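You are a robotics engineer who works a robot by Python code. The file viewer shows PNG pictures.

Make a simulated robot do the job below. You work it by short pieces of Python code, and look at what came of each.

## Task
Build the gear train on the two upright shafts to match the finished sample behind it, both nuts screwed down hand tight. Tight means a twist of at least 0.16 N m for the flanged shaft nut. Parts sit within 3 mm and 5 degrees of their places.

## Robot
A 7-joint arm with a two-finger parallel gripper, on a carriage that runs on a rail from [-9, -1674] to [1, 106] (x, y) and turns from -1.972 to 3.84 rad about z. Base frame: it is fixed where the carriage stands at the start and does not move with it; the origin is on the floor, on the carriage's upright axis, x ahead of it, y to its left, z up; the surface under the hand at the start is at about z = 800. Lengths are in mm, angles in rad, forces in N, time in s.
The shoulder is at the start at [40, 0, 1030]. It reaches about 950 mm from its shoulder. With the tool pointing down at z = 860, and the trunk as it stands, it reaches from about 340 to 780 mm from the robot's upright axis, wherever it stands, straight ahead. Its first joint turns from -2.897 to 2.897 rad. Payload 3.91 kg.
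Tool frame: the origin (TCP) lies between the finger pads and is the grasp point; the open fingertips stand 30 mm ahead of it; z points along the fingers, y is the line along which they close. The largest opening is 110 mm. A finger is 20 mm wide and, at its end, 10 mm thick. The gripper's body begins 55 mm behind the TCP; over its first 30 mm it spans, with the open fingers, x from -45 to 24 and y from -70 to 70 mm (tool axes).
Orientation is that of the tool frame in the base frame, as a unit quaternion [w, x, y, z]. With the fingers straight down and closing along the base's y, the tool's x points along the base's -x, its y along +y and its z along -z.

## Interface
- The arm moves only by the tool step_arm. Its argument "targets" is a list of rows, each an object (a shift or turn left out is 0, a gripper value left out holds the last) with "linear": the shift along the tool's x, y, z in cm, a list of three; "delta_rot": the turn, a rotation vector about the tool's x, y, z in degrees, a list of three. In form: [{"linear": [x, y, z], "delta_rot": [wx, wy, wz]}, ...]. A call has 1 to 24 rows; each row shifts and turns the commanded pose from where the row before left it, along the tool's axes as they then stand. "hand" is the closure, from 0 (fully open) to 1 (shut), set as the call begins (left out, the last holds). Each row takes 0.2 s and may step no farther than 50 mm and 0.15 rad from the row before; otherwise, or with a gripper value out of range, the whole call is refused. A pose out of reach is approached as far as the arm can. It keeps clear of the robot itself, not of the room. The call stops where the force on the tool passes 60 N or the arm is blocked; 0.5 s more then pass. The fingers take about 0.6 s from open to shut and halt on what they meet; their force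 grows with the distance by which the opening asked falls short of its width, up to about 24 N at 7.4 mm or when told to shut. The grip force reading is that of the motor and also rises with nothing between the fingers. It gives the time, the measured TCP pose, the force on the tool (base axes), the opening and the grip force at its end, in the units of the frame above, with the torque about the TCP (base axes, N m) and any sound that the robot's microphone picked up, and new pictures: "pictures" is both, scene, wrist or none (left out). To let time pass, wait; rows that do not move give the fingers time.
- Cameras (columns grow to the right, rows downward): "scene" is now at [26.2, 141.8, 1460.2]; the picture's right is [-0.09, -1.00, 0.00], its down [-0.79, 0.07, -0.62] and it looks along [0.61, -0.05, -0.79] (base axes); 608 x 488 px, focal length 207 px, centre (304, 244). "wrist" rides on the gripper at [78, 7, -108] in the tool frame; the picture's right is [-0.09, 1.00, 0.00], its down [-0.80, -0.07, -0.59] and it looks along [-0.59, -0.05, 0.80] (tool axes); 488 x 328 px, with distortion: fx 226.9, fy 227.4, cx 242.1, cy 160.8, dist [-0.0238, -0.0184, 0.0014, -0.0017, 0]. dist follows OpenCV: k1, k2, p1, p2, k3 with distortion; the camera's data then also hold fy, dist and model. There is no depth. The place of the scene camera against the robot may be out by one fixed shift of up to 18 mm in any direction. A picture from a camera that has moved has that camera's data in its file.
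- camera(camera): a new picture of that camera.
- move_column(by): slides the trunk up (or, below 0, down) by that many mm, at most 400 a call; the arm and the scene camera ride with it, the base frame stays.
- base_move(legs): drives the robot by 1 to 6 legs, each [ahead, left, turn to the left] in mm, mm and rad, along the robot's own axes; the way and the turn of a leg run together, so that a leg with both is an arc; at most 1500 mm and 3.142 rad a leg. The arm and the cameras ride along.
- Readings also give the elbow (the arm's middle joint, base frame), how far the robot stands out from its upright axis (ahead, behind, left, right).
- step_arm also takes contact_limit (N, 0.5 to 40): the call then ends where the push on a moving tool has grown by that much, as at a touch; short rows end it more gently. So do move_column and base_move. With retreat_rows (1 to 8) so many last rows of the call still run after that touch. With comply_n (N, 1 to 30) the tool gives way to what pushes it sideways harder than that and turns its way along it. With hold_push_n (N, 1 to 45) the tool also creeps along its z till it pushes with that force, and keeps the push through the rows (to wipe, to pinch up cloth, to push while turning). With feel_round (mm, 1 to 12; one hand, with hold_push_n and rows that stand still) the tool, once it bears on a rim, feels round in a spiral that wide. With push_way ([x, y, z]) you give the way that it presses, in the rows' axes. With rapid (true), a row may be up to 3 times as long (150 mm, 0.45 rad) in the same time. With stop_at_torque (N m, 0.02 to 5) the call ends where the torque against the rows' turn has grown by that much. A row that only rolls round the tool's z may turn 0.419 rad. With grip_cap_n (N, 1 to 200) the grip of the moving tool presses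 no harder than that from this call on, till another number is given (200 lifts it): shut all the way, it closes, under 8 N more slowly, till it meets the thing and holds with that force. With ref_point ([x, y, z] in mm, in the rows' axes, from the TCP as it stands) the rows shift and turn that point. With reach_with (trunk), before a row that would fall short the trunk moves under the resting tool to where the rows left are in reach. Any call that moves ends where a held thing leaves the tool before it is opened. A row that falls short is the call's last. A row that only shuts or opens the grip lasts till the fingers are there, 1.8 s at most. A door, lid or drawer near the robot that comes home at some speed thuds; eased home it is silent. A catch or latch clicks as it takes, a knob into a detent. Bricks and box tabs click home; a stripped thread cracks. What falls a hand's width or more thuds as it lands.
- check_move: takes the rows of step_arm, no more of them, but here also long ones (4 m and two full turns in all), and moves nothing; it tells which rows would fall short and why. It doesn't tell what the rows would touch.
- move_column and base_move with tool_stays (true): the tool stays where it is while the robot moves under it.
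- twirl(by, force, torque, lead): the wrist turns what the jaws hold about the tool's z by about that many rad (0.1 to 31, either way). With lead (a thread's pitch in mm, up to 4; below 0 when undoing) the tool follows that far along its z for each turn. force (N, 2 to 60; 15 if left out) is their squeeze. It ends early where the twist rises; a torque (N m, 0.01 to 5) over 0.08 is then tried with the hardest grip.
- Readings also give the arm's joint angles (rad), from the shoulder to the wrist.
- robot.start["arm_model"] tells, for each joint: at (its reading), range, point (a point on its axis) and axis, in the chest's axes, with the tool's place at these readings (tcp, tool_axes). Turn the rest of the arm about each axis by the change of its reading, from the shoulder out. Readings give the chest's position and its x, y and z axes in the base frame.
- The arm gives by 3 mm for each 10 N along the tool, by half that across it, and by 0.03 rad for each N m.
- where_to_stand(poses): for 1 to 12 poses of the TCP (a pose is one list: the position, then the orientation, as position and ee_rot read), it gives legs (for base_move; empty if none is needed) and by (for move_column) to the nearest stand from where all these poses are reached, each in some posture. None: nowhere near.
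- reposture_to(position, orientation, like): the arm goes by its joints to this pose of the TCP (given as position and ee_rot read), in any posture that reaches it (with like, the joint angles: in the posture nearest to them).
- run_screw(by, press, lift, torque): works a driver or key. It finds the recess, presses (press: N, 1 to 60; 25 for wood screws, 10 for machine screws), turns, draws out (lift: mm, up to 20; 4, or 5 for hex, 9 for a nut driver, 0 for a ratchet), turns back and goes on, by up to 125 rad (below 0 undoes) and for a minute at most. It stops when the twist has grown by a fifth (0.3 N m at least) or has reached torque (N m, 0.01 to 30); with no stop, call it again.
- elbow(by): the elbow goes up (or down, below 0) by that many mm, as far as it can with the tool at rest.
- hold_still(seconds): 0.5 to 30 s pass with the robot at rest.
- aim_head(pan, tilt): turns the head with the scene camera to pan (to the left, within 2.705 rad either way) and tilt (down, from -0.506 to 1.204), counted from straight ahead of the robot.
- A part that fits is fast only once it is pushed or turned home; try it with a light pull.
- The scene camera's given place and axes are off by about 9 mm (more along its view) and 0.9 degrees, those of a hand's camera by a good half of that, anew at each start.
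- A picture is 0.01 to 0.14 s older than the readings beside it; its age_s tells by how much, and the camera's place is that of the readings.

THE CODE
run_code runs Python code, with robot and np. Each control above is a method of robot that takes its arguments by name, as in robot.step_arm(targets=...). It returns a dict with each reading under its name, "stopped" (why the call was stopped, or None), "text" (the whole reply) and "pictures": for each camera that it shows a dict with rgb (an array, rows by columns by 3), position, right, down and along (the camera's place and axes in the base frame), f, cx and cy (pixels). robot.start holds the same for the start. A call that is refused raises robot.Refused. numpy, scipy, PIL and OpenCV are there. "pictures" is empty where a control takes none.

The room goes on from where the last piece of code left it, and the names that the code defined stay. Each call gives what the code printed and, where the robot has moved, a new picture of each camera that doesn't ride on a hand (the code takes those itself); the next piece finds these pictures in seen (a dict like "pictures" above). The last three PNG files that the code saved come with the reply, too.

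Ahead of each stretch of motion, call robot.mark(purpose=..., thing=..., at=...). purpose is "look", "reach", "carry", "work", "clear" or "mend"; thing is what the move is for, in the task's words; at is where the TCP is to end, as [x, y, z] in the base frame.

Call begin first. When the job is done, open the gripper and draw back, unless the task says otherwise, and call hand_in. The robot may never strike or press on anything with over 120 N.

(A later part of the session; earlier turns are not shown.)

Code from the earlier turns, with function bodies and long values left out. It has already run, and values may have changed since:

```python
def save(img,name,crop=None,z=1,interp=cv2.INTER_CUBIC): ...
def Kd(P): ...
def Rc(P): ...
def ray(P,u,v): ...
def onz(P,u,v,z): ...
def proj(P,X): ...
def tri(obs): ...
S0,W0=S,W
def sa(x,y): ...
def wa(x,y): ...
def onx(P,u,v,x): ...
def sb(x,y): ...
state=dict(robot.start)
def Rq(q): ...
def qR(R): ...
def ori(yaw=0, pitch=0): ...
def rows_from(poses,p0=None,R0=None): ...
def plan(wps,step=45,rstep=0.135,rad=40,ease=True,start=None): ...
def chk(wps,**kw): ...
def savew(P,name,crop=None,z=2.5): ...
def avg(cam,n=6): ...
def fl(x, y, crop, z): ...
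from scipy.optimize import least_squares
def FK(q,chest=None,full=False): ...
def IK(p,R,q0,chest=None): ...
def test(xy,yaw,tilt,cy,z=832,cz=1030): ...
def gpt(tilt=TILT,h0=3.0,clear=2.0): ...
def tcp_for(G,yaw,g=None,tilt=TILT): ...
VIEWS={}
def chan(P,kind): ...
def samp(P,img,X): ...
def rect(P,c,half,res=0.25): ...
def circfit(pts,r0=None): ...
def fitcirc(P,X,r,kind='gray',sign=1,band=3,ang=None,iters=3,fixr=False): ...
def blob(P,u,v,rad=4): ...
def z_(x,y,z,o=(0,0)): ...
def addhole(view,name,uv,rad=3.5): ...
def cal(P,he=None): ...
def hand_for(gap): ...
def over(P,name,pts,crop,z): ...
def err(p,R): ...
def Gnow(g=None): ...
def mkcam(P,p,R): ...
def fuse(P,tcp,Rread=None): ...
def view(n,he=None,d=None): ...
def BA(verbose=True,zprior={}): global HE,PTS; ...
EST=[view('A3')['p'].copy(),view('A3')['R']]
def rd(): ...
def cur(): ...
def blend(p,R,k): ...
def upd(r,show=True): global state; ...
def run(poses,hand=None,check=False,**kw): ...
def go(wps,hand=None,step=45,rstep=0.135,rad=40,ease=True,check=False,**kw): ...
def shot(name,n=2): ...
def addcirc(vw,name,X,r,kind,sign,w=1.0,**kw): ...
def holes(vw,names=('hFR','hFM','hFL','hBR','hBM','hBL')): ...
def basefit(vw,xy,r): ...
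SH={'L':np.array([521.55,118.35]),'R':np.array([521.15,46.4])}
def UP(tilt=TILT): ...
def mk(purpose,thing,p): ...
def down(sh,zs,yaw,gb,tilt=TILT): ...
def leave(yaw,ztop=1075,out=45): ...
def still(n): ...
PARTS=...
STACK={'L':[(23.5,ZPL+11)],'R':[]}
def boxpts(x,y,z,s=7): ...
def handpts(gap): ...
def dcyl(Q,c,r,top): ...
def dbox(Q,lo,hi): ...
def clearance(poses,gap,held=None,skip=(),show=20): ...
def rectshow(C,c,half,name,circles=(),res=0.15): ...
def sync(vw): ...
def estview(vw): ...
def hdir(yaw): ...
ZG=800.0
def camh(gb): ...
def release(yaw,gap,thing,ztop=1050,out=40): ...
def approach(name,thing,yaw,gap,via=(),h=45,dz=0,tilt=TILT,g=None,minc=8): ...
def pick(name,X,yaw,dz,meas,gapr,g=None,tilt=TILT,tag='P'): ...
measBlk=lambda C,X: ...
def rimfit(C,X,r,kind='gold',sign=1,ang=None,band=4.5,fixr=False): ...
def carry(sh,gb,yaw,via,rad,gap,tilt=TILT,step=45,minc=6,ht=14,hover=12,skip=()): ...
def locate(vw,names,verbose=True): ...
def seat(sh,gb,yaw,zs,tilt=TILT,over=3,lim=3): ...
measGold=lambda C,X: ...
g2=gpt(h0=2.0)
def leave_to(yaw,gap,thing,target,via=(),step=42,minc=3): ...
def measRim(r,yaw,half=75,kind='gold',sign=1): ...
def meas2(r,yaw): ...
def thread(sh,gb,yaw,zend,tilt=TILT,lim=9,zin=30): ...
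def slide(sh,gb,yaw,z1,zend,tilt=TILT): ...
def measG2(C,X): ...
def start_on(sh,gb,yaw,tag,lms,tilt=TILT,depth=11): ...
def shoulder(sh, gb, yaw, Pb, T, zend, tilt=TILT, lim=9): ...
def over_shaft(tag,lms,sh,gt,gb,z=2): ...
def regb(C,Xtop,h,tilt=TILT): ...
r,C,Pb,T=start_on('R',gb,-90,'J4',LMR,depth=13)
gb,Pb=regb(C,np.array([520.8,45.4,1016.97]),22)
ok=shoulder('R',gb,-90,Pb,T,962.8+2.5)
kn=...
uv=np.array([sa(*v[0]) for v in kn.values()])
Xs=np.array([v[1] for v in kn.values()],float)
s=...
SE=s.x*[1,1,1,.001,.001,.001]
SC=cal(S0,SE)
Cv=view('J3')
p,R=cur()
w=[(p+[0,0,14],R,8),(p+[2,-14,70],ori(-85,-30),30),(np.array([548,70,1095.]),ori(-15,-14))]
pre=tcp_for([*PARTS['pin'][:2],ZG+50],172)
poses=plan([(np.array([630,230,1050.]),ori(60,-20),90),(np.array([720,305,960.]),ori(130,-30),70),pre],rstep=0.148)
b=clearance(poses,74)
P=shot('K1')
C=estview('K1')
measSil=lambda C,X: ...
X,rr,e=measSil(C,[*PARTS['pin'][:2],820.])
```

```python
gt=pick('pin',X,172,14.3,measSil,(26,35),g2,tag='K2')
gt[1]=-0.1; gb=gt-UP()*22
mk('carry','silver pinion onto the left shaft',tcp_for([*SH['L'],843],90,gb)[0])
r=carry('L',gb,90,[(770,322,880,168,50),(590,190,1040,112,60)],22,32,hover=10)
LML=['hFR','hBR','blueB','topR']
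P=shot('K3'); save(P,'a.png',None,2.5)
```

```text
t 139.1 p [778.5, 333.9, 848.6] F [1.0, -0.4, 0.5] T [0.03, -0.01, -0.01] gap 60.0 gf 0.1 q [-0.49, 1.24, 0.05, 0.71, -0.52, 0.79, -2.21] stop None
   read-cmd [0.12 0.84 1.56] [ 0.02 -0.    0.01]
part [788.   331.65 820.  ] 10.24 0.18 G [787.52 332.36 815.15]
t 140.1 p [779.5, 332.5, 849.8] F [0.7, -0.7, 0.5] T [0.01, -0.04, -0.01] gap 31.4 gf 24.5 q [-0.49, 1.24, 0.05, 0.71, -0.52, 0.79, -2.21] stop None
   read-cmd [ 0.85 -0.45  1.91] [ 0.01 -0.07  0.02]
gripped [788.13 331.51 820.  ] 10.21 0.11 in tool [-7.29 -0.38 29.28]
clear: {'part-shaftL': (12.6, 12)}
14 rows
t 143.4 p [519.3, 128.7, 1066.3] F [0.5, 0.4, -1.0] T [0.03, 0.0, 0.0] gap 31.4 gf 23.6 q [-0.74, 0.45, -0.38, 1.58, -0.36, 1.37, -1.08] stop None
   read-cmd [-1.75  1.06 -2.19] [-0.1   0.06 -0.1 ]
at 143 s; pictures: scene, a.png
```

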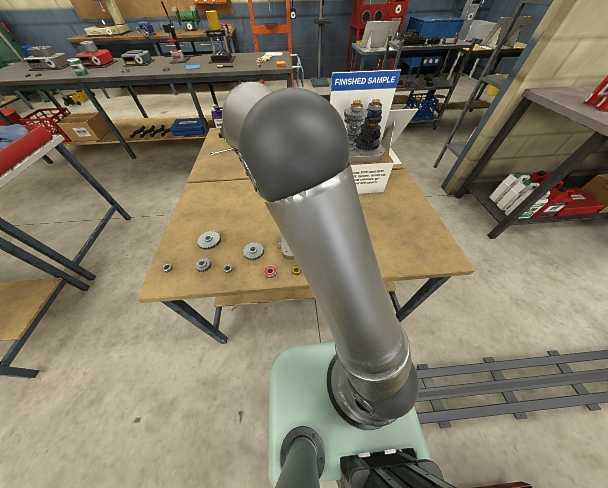

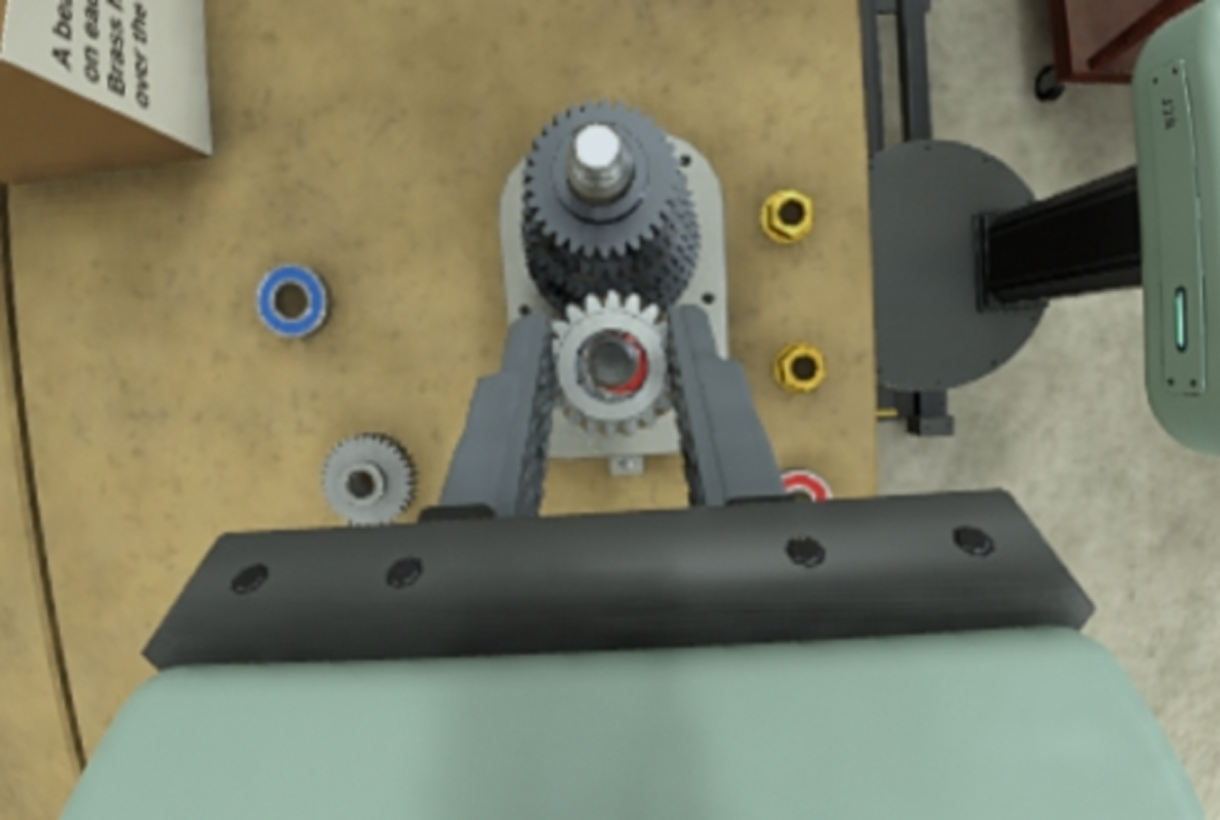

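```python
LML=['hFM','blueB','topR']
C=over_shaft('K3',LML,'L',gt,gb)
for z in (974,977,980): print(z,rimfit(C,[*SH['R'],z],29,'gold',1,ang=np.arange(-150,-30,.5),band=3),rimfit(C,[*SH['R'],z],28.5,'gray',-1,ang=np.arange(20,160,.5),band=3))
rectshow(C,[*SH['R'],976.8],45,'a.png',(30.5,26.5),0.1)
r,C,Pb,T=start_on('L',gb,90,'K4',LML,depth=13)
B=fitcirc(C,Pb+[0,0,22],10.3,'gray',1,band=1.5); print('bore',B)
```

```text
locate [-0.13  0.28  0.21  1.12  1.83 -0.4 ] {'hFM': [0.0, 0.0], 'blueB': [0.0, -0.0], 'topR': [-0.0, -0.0]}
bottom [ 519.93  119.33 1017.  ] off [-1.22  1.03] camh 184.9108748270472
974 (array([520.79,  48.48, 974.  ]), np.float64(31.455942116671498), np.float64(0.6077526280784902)) (array([521.41,  47.89, 974.  ]), np.float64(28.236333803068863), np.float64(1.4723986476251412))
977 (array([520.7 ,  49.38, 977.  ]), np.float64(31.036788924417344), np.float64(0.6075672780799337)) (array([521.33,  48.79, 977.  ]), np.float64(27.86914414116857), np.float64(1.4506514668604389))
980 (array([520.63,  50.29, 980.  ]), np.float64(30.620501125720683), np.float64(0.6487071511856914)) (array([521.25,  49.57, 980.  ]), np.float64(27.599797712147506), np.float64(1.4374648113375343))
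t 144.8 p [521.6, 126.9, 1044.3] F [-1.2, 0.2, 0.5] T [0.01, 0.03, -0.04] gap 31.4 gf 24.6 q [-0.73, 0.48, -0.38, 1.6, -0.35, 1.32, -1.07] stop None
   read-cmd [ 0.55 -0.74 -1.19] [-0.02  0.13 -0.12]
locate [ 1.32  0.11  0.22  2.34  2.27 -0.18] {'hFM': [0.0, 0.1], 'blueB': [0.0, -0.0], 'topR': [-0.0, -0.0]}
bottom [522.69 117.93 994.35] tip [ 521.02  118.42 1007.8 ] 7.16 0.1 off [ 1.66 -0.48]
bore (array([ 522.84,  118.1 , 1016.35]), np.float64(10.488800717812206), np.float64(0.10329997696487592))
at 145 s; pictures: scene, a.png, b.png
```

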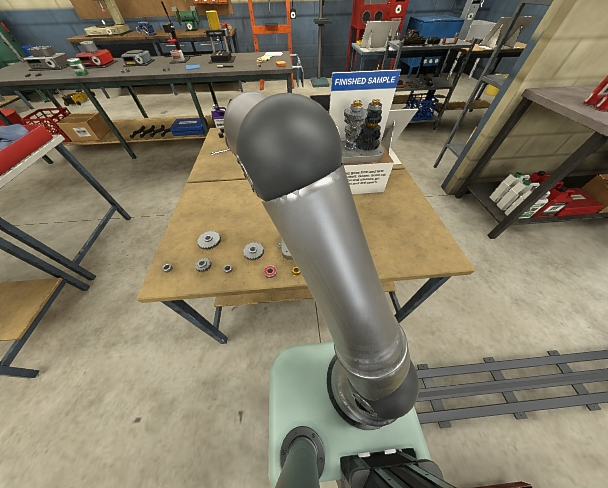

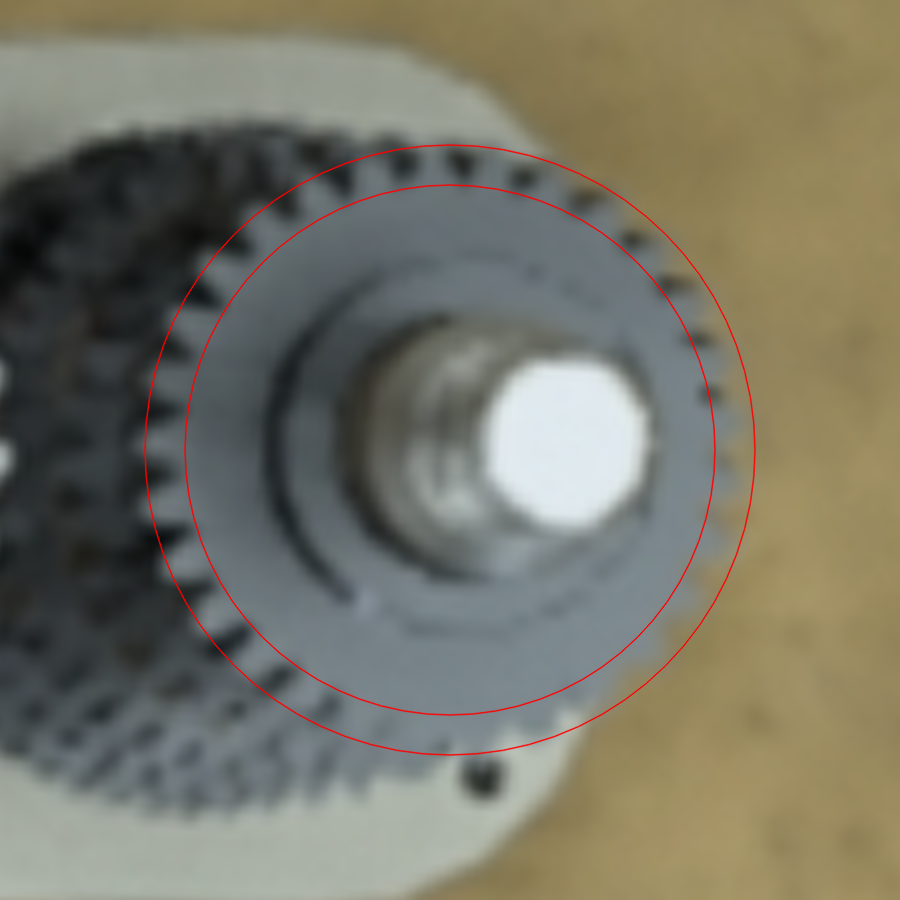

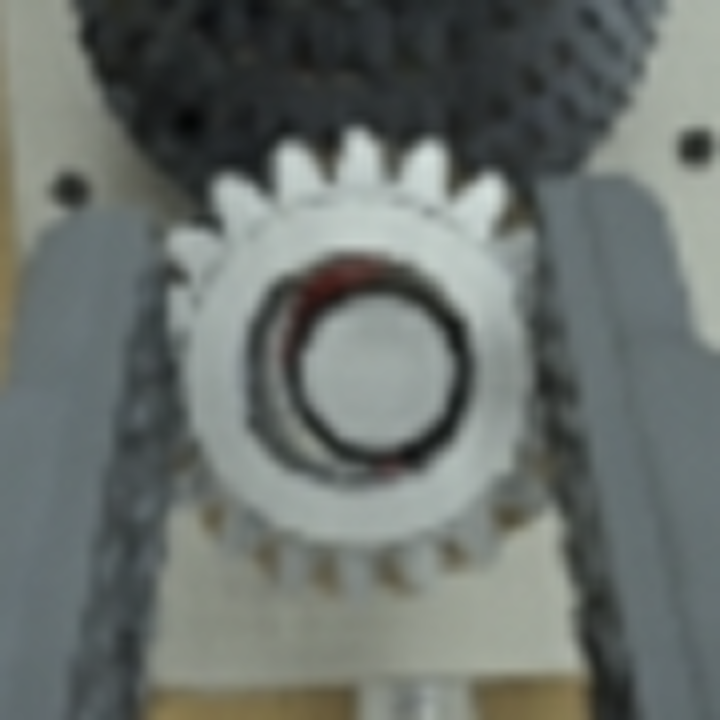

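```python
gb,Pb=regb(C,B[0],22)
STACK['R']=[(53.5,854),(28.5,878),(47.5,892),(41.5,913.5),(28.5,937),(35.5,951),(30.5,973),(18.5,980.5)]
ok=shoulder('L',gb,90,Pb,T,858); assert ok
F=np.array(state['wrist_force'][:2]); EST[0][:2]=tcp_for([*SH['L'],858],90,gb)[0][:2]-0.12*F
r=run(down('L',np.linspace(858,842,6)[1:],90,gb),contact_limit=7)
print((rd()[0]+rd()[1].apply(gb)))
P=shot('K5'); save(P,'a.png',None,1.5)
```

```text
t 146.2 p [519.8, 127.3, 1031.2] F [0.4, -0.3, -1.6] T [-0.02, -0.13, 0.01] gap 31.4 gf 23.9 q [-0.74, 0.48, -0.37, 1.64, -0.36, 1.28, -1.04] stop None
   read-cmd [-1.17 -0.11 -0.29] [ 0.05 -0.48  0.39]
t 148.6 p [520.4, 126.3, 907.1] F [-0.7, 3.0, -0.1] T [0.06, 0.01, 0.0] gap 31.5 gf 23.7 q [-0.72, 0.67, -0.36, 1.74, -0.34, 1.03, -0.94] stop None
   read-cmd [-0.57 -1.11 -1.59] [ 0.05 -0.46 -0.12]
t 150.1 p [520.4, 128.7, 894.4] F [-0.8, -0.5, -1.2] T [-0.04, -0.02, -0.02] gap 31.5 gf 24.3 q [-0.72, 0.69, -0.36, 1.74, -0.34, 1.0, -0.93] stop None
   read-cmd [-0.57  1.29  1.71] [-0.02 -0.38 -0.14]
[520.89 119.56 843.71]
at 150 s; pictures: scene, a.png
```

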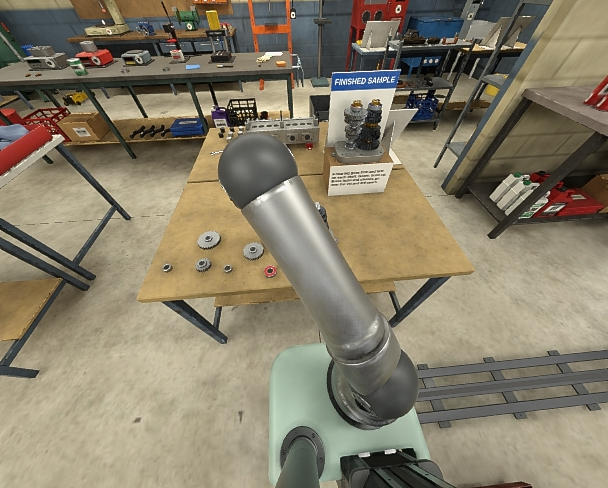

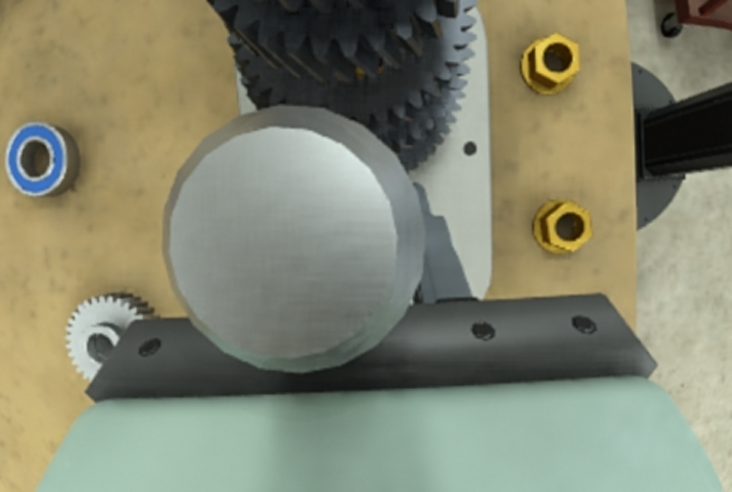

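```python
STACK['L']=[(23.5,840),(21.7,854),(15.7,861.7)]
r=release(90,50,'pinion on the left shaft',ztop=950,out=65)
r=approach('spc','steel sleeve',95,50,via=[(np.array([450,340,950.]),ori(93,-32),70)],h=45)
P=shot('L1'); save(P,'a.png',None,2); save(P,'b.png',(200,100,290,190),8)
C=estview('L1'); X,rr,e=measSil(C,[*PARTS['spc'][:2],814.5]); print(X,rr,e,fitcirc(C,X,14,'gold',1,band=2))
```

```text
clear: {}
t 152.0 p [520.4, 193.4, 949.6] F [-0.1, 0.1, 0.8] T [0.02, -0.02, 0.01] gap 50.0 gf 0.1 q [-0.78, 0.66, -0.32, 1.58, -0.31, 1.22, -0.92] stop None
   read-cmd [-0.4  0.6 -0.4] [-0.02  0.02  0.32]
clear: {}
7 rows
t 153.9 p [425.8, 389.9, 877.0] F [1.0, 0.0, -0.4] T [-0.02, 0.03, 0.0] gap 50.0 gf 0.0 q [-1.05, 0.89, -0.2, 1.35, -0.23, 1.33, -0.67] stop None
   read-cmd [-2.32  0.03 -0.74] [-0.31  0.18  0.09]
[429.39 381.26 814.5 ] 10.469022906259916 0.20080969346029853 (array([429.51, 381.48, 814.5 ]), np.float64(14.64292774397177), np.float64(0.10169051961960829))
at 154 s; pictures: scene, a.png, b.png
```

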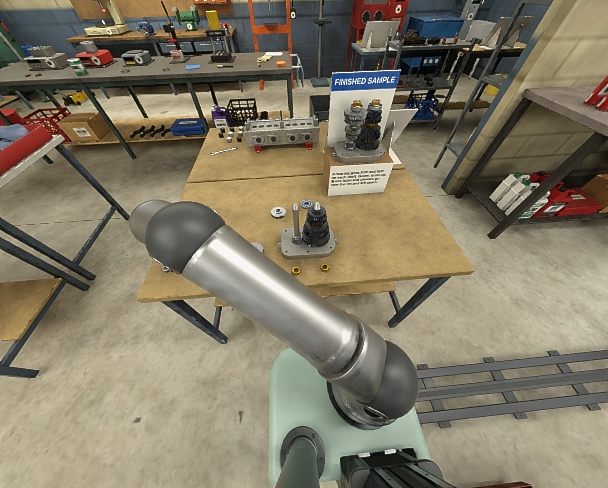

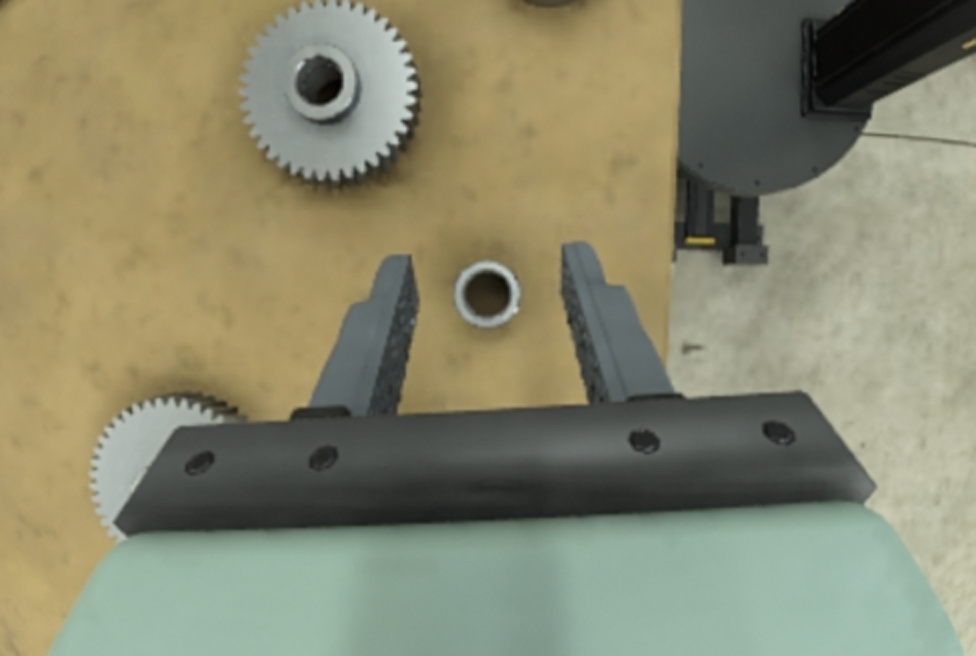

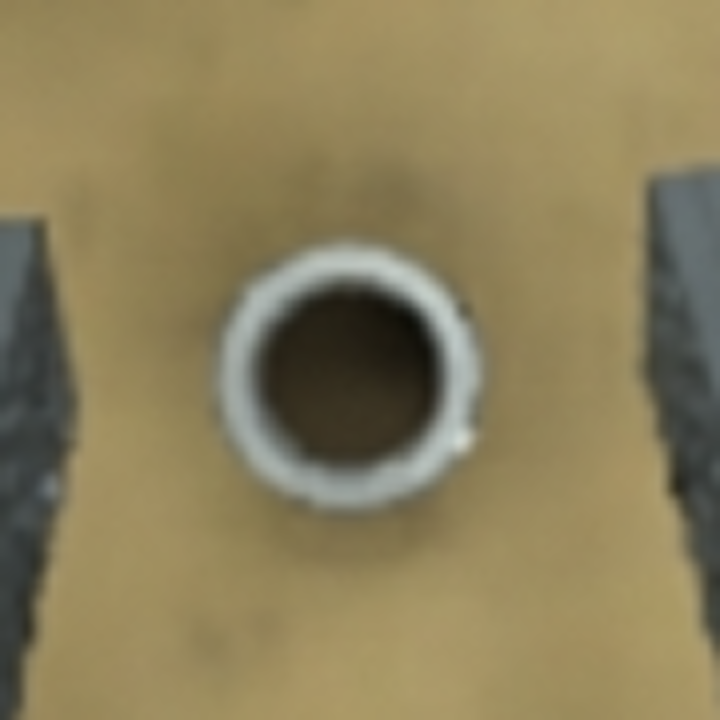

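```python
print(state['t'],state['position'],state['finger_gap'],cur()[0],sorted(PARTS),STACK)
shot('L1b'); VIEWS['L1b']=mkcam(VIEWS['L1b'],*cur()); C=view('L1b')
X,rr,e=measSil(C,[*PARTS['spc'][:2],814.5]); print(X,rr,e)
save(VIEWS['L1b'],'a.png',None,1.5)
```

```text
153.9 [425.8, 389.9, 877.0] 50.0 [426.64 389.52 877.4 ] ['blueB', 'nutA', 'nutB', 'redA', 'sil1', 'silbig', 'silsm', 'spc', 'spc2', 'white'] {'L': [(23.5, 840), (21.7, 854), (15.7, 861.7)], 'R': [(53.5, 854), (28.5, 878), (47.5, 892), (41.5, 913.5), (28.5, 937), (35.5, 951), (30.5, 973), (18.5, 980.5)]}
[429.38 381.24 814.5 ] 10.451315045575491 0.1959222041303441
at 154 s; pictures: a.png
```

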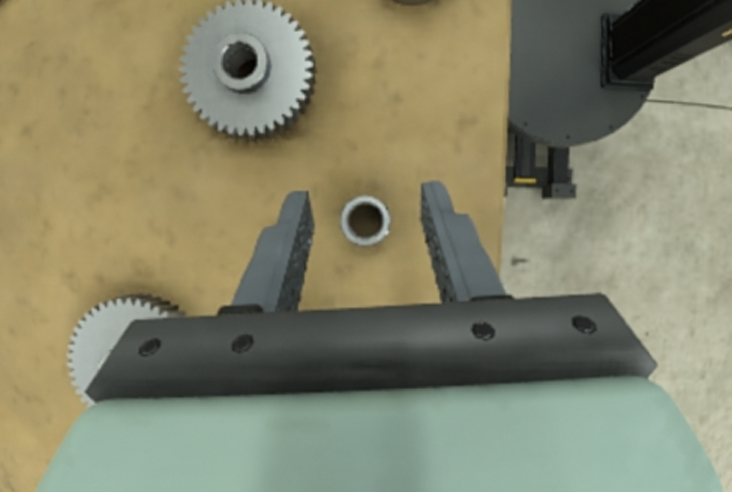

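```python
ZT=798.4
gt=pick('spc',X,95,2.0,measSil,(25,33),g2,tag='L2')
gt[1]=-0.1; gb=gt-UP()*16
mk('carry','steel sleeve over the pinion',tcp_for([*SH['L'],864],90,gb)[0])
r=carry('L',gb,90,[(432,374,885,95,50),(500,185,1036,91,40)],15,30,ht=16,hover=10)
C=over_shaft('L3',LML,'L',gt,gb)
r,C,Pb,T=start_on('L',gb,90,'L4',LML,depth=12)
B=fitcirc(C,Pb+[0,0,16],10.4,'gray',1,band=1.5); print('bore',B)
```

```text
t 155.0 p [430.6, 390.4, 834.6] F [0.6, 0.2, 0.1] T [0.01, 0.01, -0.03] gap 50.0 gf 0.0 q [-1.03, 0.97, -0.19, 1.33, -0.23, 1.28, -0.65] stop None
   read-cmd [ 2.04 -0.22 -0.14] [-0.31  0.14 -0.07]
part [428.59 380.33 814.5 ] 10.54 0.28 G [430.47 380.75 801.68]
t 156.1 p [428.3, 389.4, 835.2] F [-0.2, 0.1, -0.1] T [0.01, 0.03, 0.01] gap 28.9 gf 24.6 q [-1.03, 0.96, -0.19, 1.35, -0.23, 1.26, -0.65] stop None
   read-cmd [ 0.47 -0.42  0.81] [0.47 0.   0.01]
gripped [429.02 380.24 814.5 ] 10.71 0.29 in tool [-2.6  -0.13 22.1 ]
clear: {'part-shaftL': (11.2, 9), 'fin-shaftL': (16.2, 9)}
10 rows
t 158.5 p [522.0, 127.7, 1052.7] F [1.0, 0.3, -0.4] T [0.03, -0.02, 0.02] gap 28.9 gf 24.1 q [-0.74, 0.47, -0.38, 1.6, -0.36, 1.33, -1.07] stop None
   read-cmd [ 0.95 -0.11 -1.22] [-0.02 -0.29  0.17]
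locate [ 0.76  0.02 -0.18  0.14  1.29  1.58] {'hFM': [0.0, -0.0], 'blueB': [0.0, 0.0], 'topR': [-0.0, 0.0]}
bottom [ 522.55  118.33 1017.05] off [1.4  0.03] camh 170.33986235843088
t 160.0 p [519.7, 128.7, 1032.2] F [0.0, -0.4, -1.1] T [-0.01, 0.0, 0.0] gap 28.9 gf 24.3 q [-0.74, 0.49, -0.38, 1.63, -0.36, 1.29, -1.05] stop None
   read-cmd [-1.35  0.89  0.28] [ 0.08 -0.34  0.27]
locate [-0.09 -0.11  0.85  0.85  0.22  0.93] {'hFM': [0.0, 0.0], 'blueB': [-0.0, 0.0], 'topR': [-0.0, -0.0]}
bottom [520.71 118.48 997.11] tip [ 521.18  118.25 1007.8 ] 7.12 0.09 off [-0.47  0.23]
bore (array([ 520.32,  118.52, 1013.11]), np.float64(10.949227426715863), np.float64(0.19181050442602743))
at 160 s; pictures: scene, a.png, b.png
```

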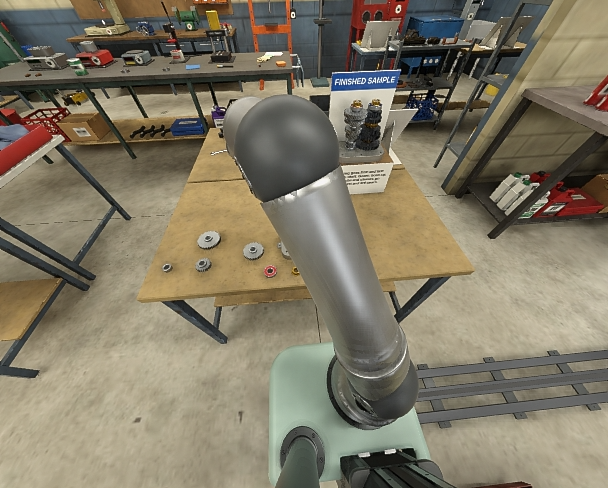

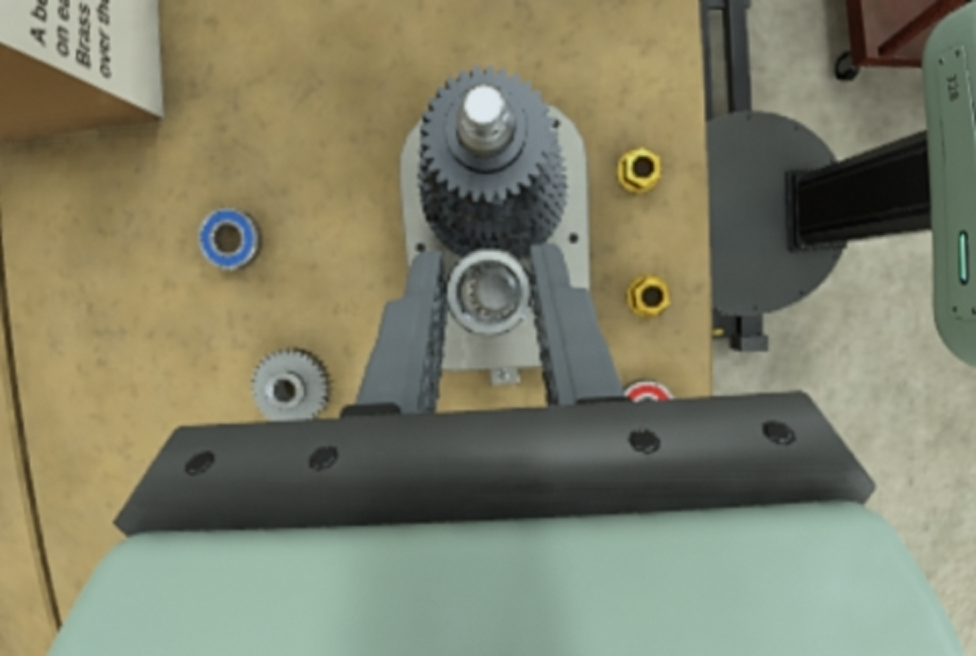

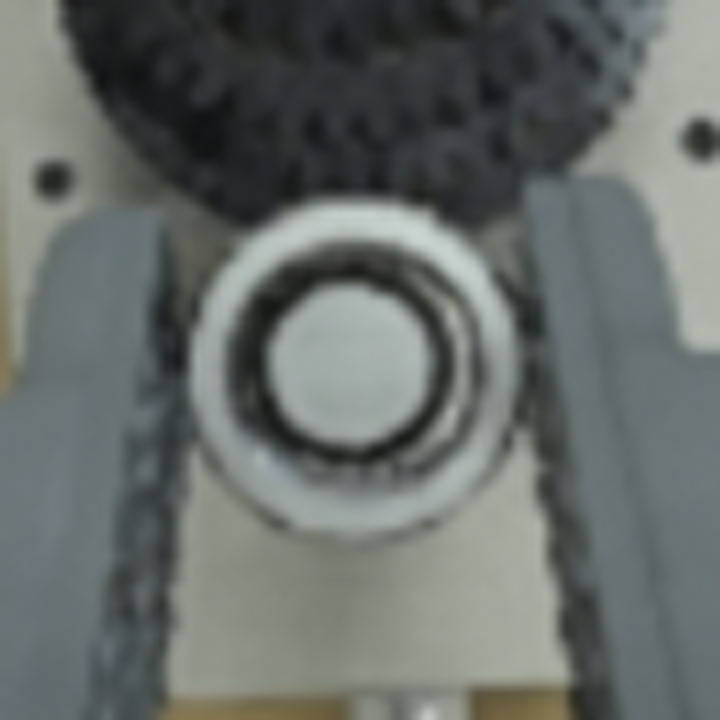

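```python
gb,Pb=regb(C,(B[0]+Pb+[0,0,16])/2,16)
ok=shoulder('L',gb,90,Pb,T,861.7+2.5); assert ok
STACK['L']+=[(14.6,877.8)]
r=release(90,52,'steel sleeve on the left shaft',ztop=955,out=65)
r=approach('silsm','second silver gear',112,74,via=[(np.array([468,430,950.]),ori(106,-32),70)],h=45)
P=shot('M1'); save(P,'a.png',None,2)
C=estview('M1'); X,rr,e=measSil(C,[*PARTS['silsm'][:2],820.]); print(X,rr,e,measRim(26.5,112,170)(C,X))
```

```text
t 161.5 p [520.1, 127.4, 1015.4] F [-1.0, 1.2, -0.2] T [0.03, 0.02, 0.01] gap 28.9 gf 24.0 q [-0.73, 0.51, -0.37, 1.65, -0.35, 1.25, -1.03] stop None
   read-cmd [-1.09 -0.37 -1.52] [ 0.08 -0.17 -0.29]
t 163.9 p [519.6, 128.3, 899.9] F [3.1, -0.5, 0.2] T [0.03, -0.1, 0.01] gap 28.9 gf 24.2 q [-0.73, 0.68, -0.36, 1.73, -0.33, 1.02, -0.95] stop None
   read-cmd [-1.59  0.53 -0.42] [-0.   -0.04 -0.16]
clear: {}
t 165.7 p [519.6, 194.2, 955.1] F [0.5, 0.0, 0.0] T [-0.01, -0.03, -0.01] gap 51.8 gf 0.0 q [-0.79, 0.66, -0.33, 1.58, -0.3, 1.23, -0.92] stop None
   read-cmd [-1.12  1.27  0.1 ] [-0.02  0.1  -0.23]
clear: {}
9 rows
t 168.0 p [453.3, 484.0, 875.7] F [0.3, -0.6, -0.9] T [-0.02, -0.01, -0.03] gap 73.7 gf 0.0 q [-1.07, 1.09, -0.15, 0.93, -0.32, 1.46, -0.88] stop None
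   read-cmd [ 1.18 -0.61 -2.04] [-0.39  0.16 -0.19]
[456.79 475.43 820.  ] 10.260720827845176 0.11121756893323287 (array([456.63, 475.33, 820.  ]), np.float64(27.348817751544953), np.float64(0.448648131822015))
at 168 s; pictures: scene, a.png
```

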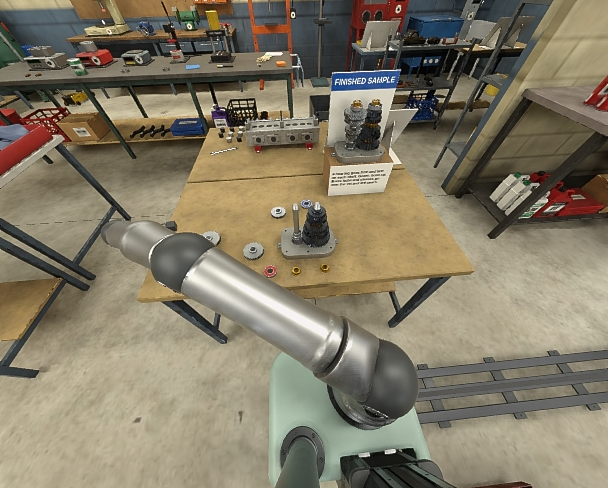

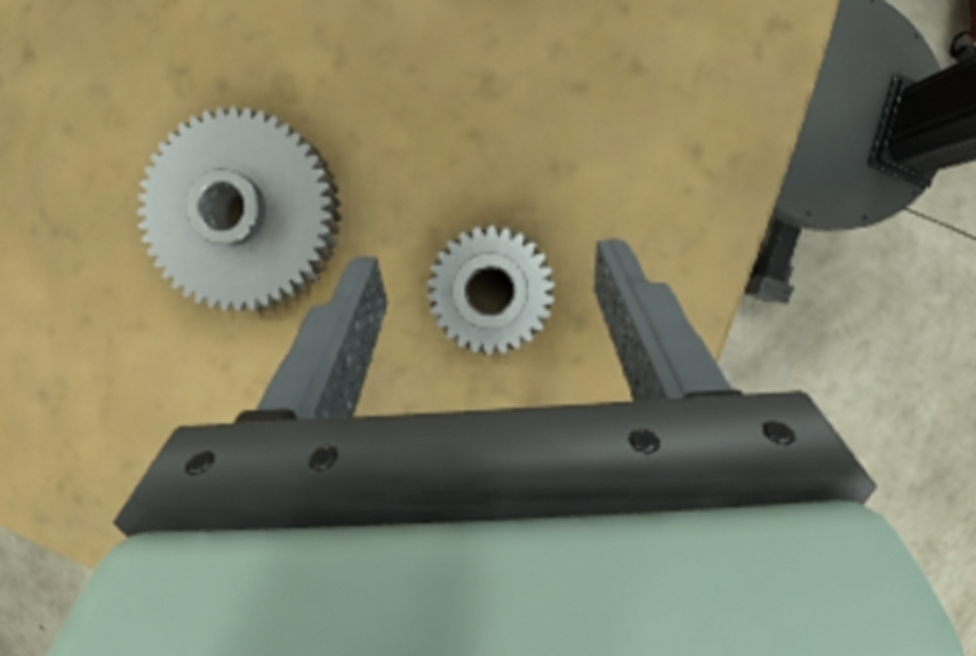

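```python
Xb,rr,e=fitcirc(C,[*PARTS['silbig'][:2],820.],10.3,'gray',1,band=3); print('silbig',Xb,rr,e,rimfit(C,Xb-[0,0,8],44.5,ang=np.arange(-70,110,.5)))
gt=pick('silsm',X,112,0.5,measSil,(47,58),g2,tag='M2')
gt[1]=-0.1; gb=gt-UP()*21.6
mk('carry','second silver gear onto the left shaft',tcp_for([*SH['L'],880],90,gb)[0])
r=carry('L',gb,90,[(458,466,885,110,50),(508,200,1036,94,40)],28,52,hover=10)
C=over_shaft('M3',['blueB','topR'],'L',gt,gb)
r,C,Pb,T=start_on('L',gb,90,'M4',['blueB','topR'],depth=12)
B=fitcirc(C,Pb+[0,0,21.6],10.4,'gray',1,band=1.5); print('bore',B)
```

```text
silbig [577.13 476.25 820.  ] 10.25248814512745 0.19605655564078628 (array([576.94, 476.22, 812.  ]), np.float64(44.36440751470747), np.float64(0.7503262587267301))
t 169.1 p [452.9, 484.2, 833.8] F [-0.6, -0.4, -1.3] T [0.02, 0.02, 0.0] gap 73.7 gf 0.0 q [-1.07, 1.14, -0.15, 0.95, -0.32, 1.39, -0.86] stop None
   read-cmd [-0.36  0.04  0.56] [0.19 0.15 0.27]
part [456.73 475.4  820.  ] 10.28 0.1 G [456.4  475.4  800.84]
t 170.1 p [452.9, 484.4, 833.6] F [-0.3, -0.2, 0.3] T [-0.04, -0.03, -0.03] gap 50.0 gf 23.9 q [-1.07, 1.14, -0.15, 0.95, -0.32, 1.39, -0.86] stop None
  >> ['mean force: [-0.3, -0.19, 0.24]']
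   read-cmd [0.   0.34 0.  ] [0.09 0.07 0.1 ]
gripped [456.37 475.28 820.  ] 10.33 0.11 in tool [ 0.93 -0.02 16.64]
clear: {'part-shaftL': (13.6, 10)}
12 rows
t 172.9 p [518.4, 128.2, 1052.1] F [-0.6, 0.2, -1.8] T [0.01, 0.04, -0.01] gap 50.0 gf 24.2 q [-0.74, 0.46, -0.37, 1.61, -0.36, 1.34, -1.06] stop None
   read-cmd [-2.65  0.3  -0.92] [ 0.15 -0.09 -0.31]
locate [-1.03 -0.84 -0.04 -0.99  1.06 -1.42] {'blueB': [0.0, -0.0], 'topR': [0.0, -0.0]}
bottom [ 518.31  117.51 1017.37] off [-2.84 -0.79] camh 169.43801555753677
t 174.4 p [521.7, 127.1, 1030.5] F [0.2, -1.1, -1.8] T [0.05, 0.0, 0.01] gap 50.0 gf 23.3 q [-0.73, 0.49, -0.37, 1.63, -0.36, 1.29, -1.05] stop None
   read-cmd [ 0.65 -0.8  -0.52] [ 0.08 -0.03  0.18]
locate [ 0.87  0.37 -0.28  0.84  1.05  1.29] {'blueB': [0.0, 0.0], 'topR': [-0.0, 0.0]}
bottom [522.27 118.45 995.49] tip [ 521.08  118.35 1007.8 ] 7.09 0.1 off [1.18 0.1 ]
bore (array([ 522.18,  118.38, 1017.09]), np.float64(10.40472896615129), np.float64(0.10676087181326732))
at 174 s; pictures: scene, a.png, b.png
```

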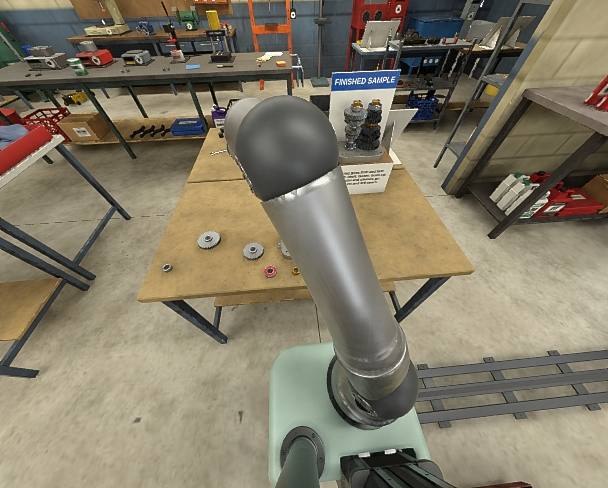

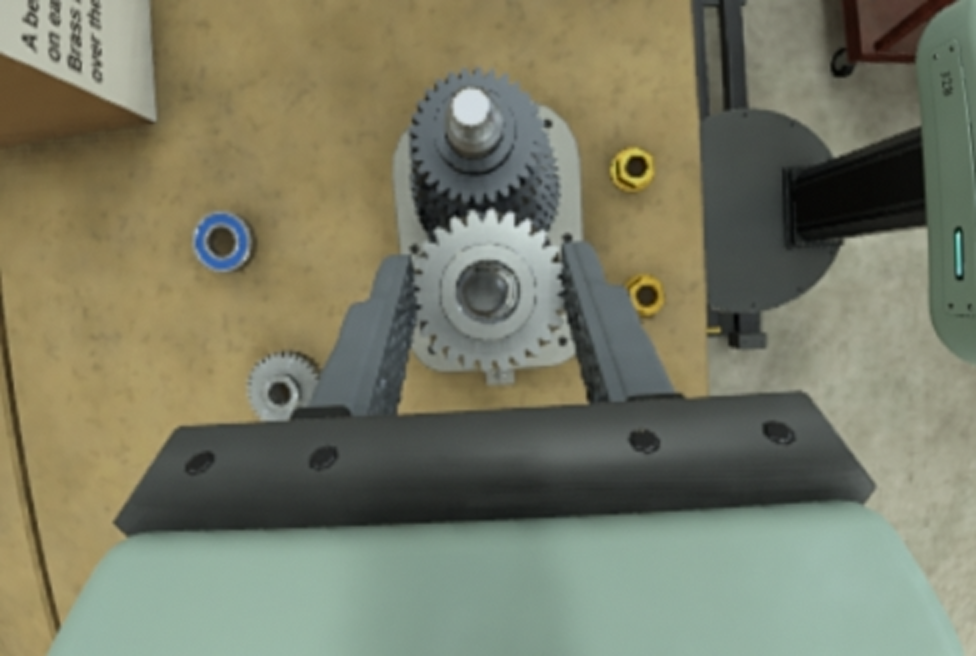

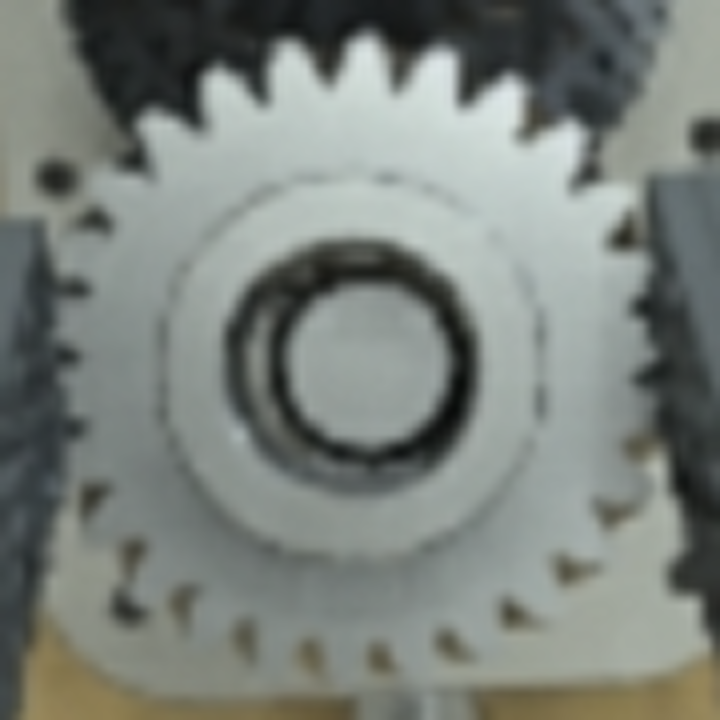

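```python
PARTS['silbig'][:2]=[577.0,476.2]; PARTS['white'][:2]=[706.6,191.6]
def mesh(sh,gb,yaw,z1,zend):
    F=np.array(state['wrist_force'][:2]); EST[0][:2]=tcp_for([*SH[sh],z1],yaw,gb)[0][:2]-0.12*F
    r=run(down(sh,np.linspace(z1,zend,5)[1:],yaw,gb),contact_limit=8); print('bottom',rd()[0]+rd()[1].apply(gb)); return not r['stopped']
gb,Pb=regb(C,B[0],21.6)
ok=shoulder('L',gb,90,Pb,T,877.8+18); assert ok
ok=mesh('L',gb,90,877.8+18,877.8+2); assert ok
STACK['L']+=[(27.5,892),(15.7,899.4)]
r=release(90,70,'second silver gear on the left shaft',ztop=965,out=65)
r=approach('white','third silver gear',120,86,via=[(np.array([650,205,950.]),ori(112,-32),70)],h=45)
P=shot('N1'); save(P,'a.png',None,2)
C=estview('N1'); X,rr,e=measSil(C,[*PARTS['white'][:2],820.]); print(X,rr,e,measRim(32.5,120,170)(C,X))
```

```text
t 175.8 p [520.8, 128.6, 1017.2] F [1.2, -0.5, -1.1] T [0.02, -0.01, 0.0] gap 50.0 gf 24.3 q [-0.73, 0.51, -0.36, 1.65, -0.36, 1.26, -1.03] stop None
   read-cmd [-0.35  0.67  1.18] [-0.02 -0.09  0.28]
t 177.6 p [520.3, 127.6, 932.8] F [-0.1, 0.8, -2.4] T [0.01, -0.05, -0.05] gap 50.0 gf 23.9 q [-0.73, 0.63, -0.37, 1.72, -0.34, 1.08, -0.97] stop None
   read-cmd [-0.85 -0.33  1.78] [-0.02 -0.11 -0.39]
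t 178.8 p [520.7, 127.4, 915.1] F [0.6, 0.8, -1.0] T [0.04, -0.07, 0.0] gap 50.0 gf 23.2 q [-0.73, 0.65, -0.36, 1.73, -0.34, 1.05, -0.95] stop None
   read-cmd [-0.45 -0.53  0.08] [ 0.05 -0.19 -0.37]
bottom [520.75 117.8  879.87]
clear: {'fin-stackL': (7.4, 1)}
t 180.7 p [520.9, 191.1, 964.3] F [0.5, -0.4, -0.1] T [-0.02, -0.05, 0.01] gap 70.3 gf 0.0 q [-0.78, 0.64, -0.32, 1.57, -0.31, 1.25, -0.93] stop None
   read-cmd [-0.12 -1.67 -0.7 ] [ 0.04 -0.13 -0.26]
clear: {}
6 rows
t 182.3 p [702.5, 201.1, 879.0] F [0.0, 0.0, -0.2] T [-0.05, 0.0, 0.01] gap 85.9 gf 0.1 q [-0.57, 1.03, -0.24, 1.07, -0.42, 1.05, -1.44] stop None
   read-cmd [1.11 0.48 1.26] [-0.26  0.04  0.42]
[706.46 192.46 820.  ] 10.280317236211713 0.10654082421433042 (array([706.45, 192.43, 820.  ]), np.float64(33.209366412563), np.float64(0.44885510369863724))
at 182 s; pictures: scene, a.png
```

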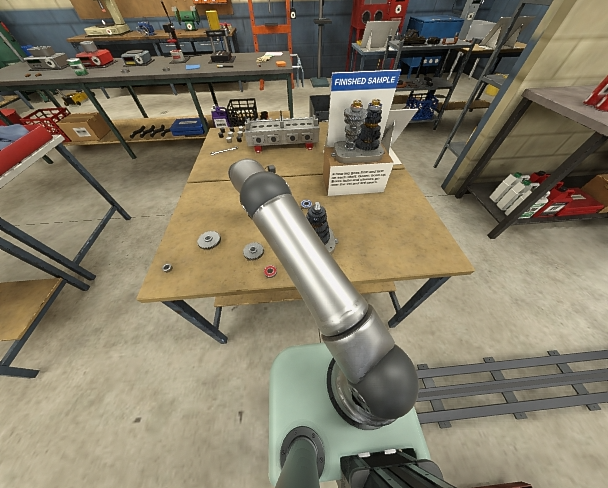

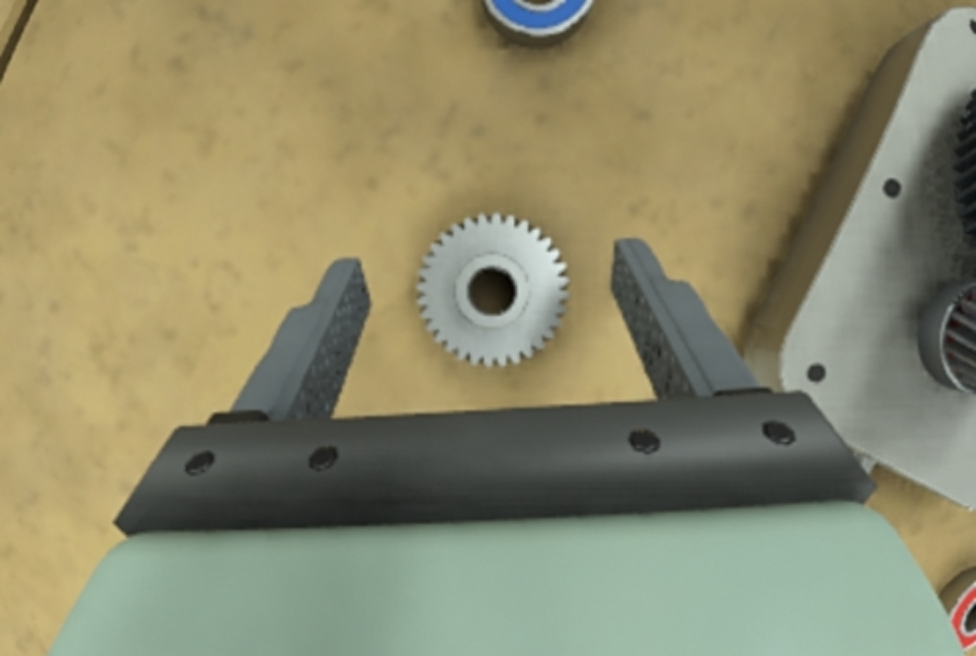

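```python
gt=pick('white',X,120,0.5,measSil,(59,70),g2,tag='N2')
gt[1]=-0.1; gb=gt-UP()*21.6
mk('carry','third silver gear onto the left shaft',tcp_for([*SH['L'],902],90,gb)[0])
r=carry('L',gb,90,[(700,190,890,118,50),(595,150,1038,100,40)],34,64,hover=10)
C=over_shaft('N3',['blueB','topR'],'L',gt,gb)
r,C,Pb,T=start_on('L',gb,90,'N4',['blueB','topR'],depth=12)
B=fitcirc(C,Pb+[0,0,21.6],10.4,'gray',1,band=1.5); print('bore',B)
```

```text
t 183.3 p [700.4, 200.3, 832.6] F [0.1, 0.6, 0.3] T [-0.02, -0.03, -0.03] gap 85.9 gf 0.0 q [-0.57, 1.1, -0.24, 1.07, -0.42, 0.99, -1.4] stop None
   read-cmd [-1.35 -0.32 -0.64] [-0.27 -0.07 -0.25]
part [706.66 191.86 820.  ] 10.4 0.1 G [705.75 191.95 800.05]
t 184.1 p [700.5, 200.6, 832.9] F [-1.2, 0.0, 0.9] T [0.02, -0.01, 0.02] gap 62.3 gf 23.9 q [-0.57, 1.1, -0.24, 1.07, -0.42, 0.99, -1.4] stop None
   read-cmd [-1.46  0.48  0.13] [-0.09  0.08 -0.04]
gripped [706.13 191.45 820.  ] 10.42 0.1 in tool [ 1.71  0.02 16.15]
clear: {'part-shaftL': (16.4, 7)}
9 rows
t 186.4 p [520.9, 127.8, 1051.5] F [-0.3, 0.2, -2.8] T [0.04, 0.0, 0.01] gap 62.2 gf 23.8 q [-0.72, 0.46, -0.35, 1.6, -0.37, 1.34, -1.06] stop None
   read-cmd [-0.15 -0.5  -0.69] [ 0.08 -0.19  0.22]
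locate [-0.04  0.19 -0.14  0.67  0.79  0.63] {'blueB': [0.0, 0.0], 'topR': [-0.0, -0.0]}
bottom [ 520.93  118.1  1017.2 ] off [-0.22 -0.2 ] camh 168.60935790598563
t 187.8 p [521.4, 127.6, 1030.1] F [-0.2, -0.9, -2.3] T [0.02, 0.0, 0.0] gap 62.2 gf 24.1 q [-0.72, 0.49, -0.35, 1.63, -0.37, 1.29, -1.04] stop None
   read-cmd [ 0.35 -0.7  -0.09] [-0.02  0.02  0.08]
locate [ 0.89 -0.2   0.33  0.95  0.14  2.02] {'blueB': [0.0, 0.0], 'topR': [-0.0, -0.0]}
bottom [522.02 117.84 996.27] tip [ 521.05  118.31 1007.8 ] 7.12 0.05 off [ 0.97 -0.47]
bore (array([ 521.8 ,  117.69, 1017.87]), np.float64(10.423099156632954), np.float64(0.09995191653608604))
at 188 s; pictures: scene, a.png, b.png
```

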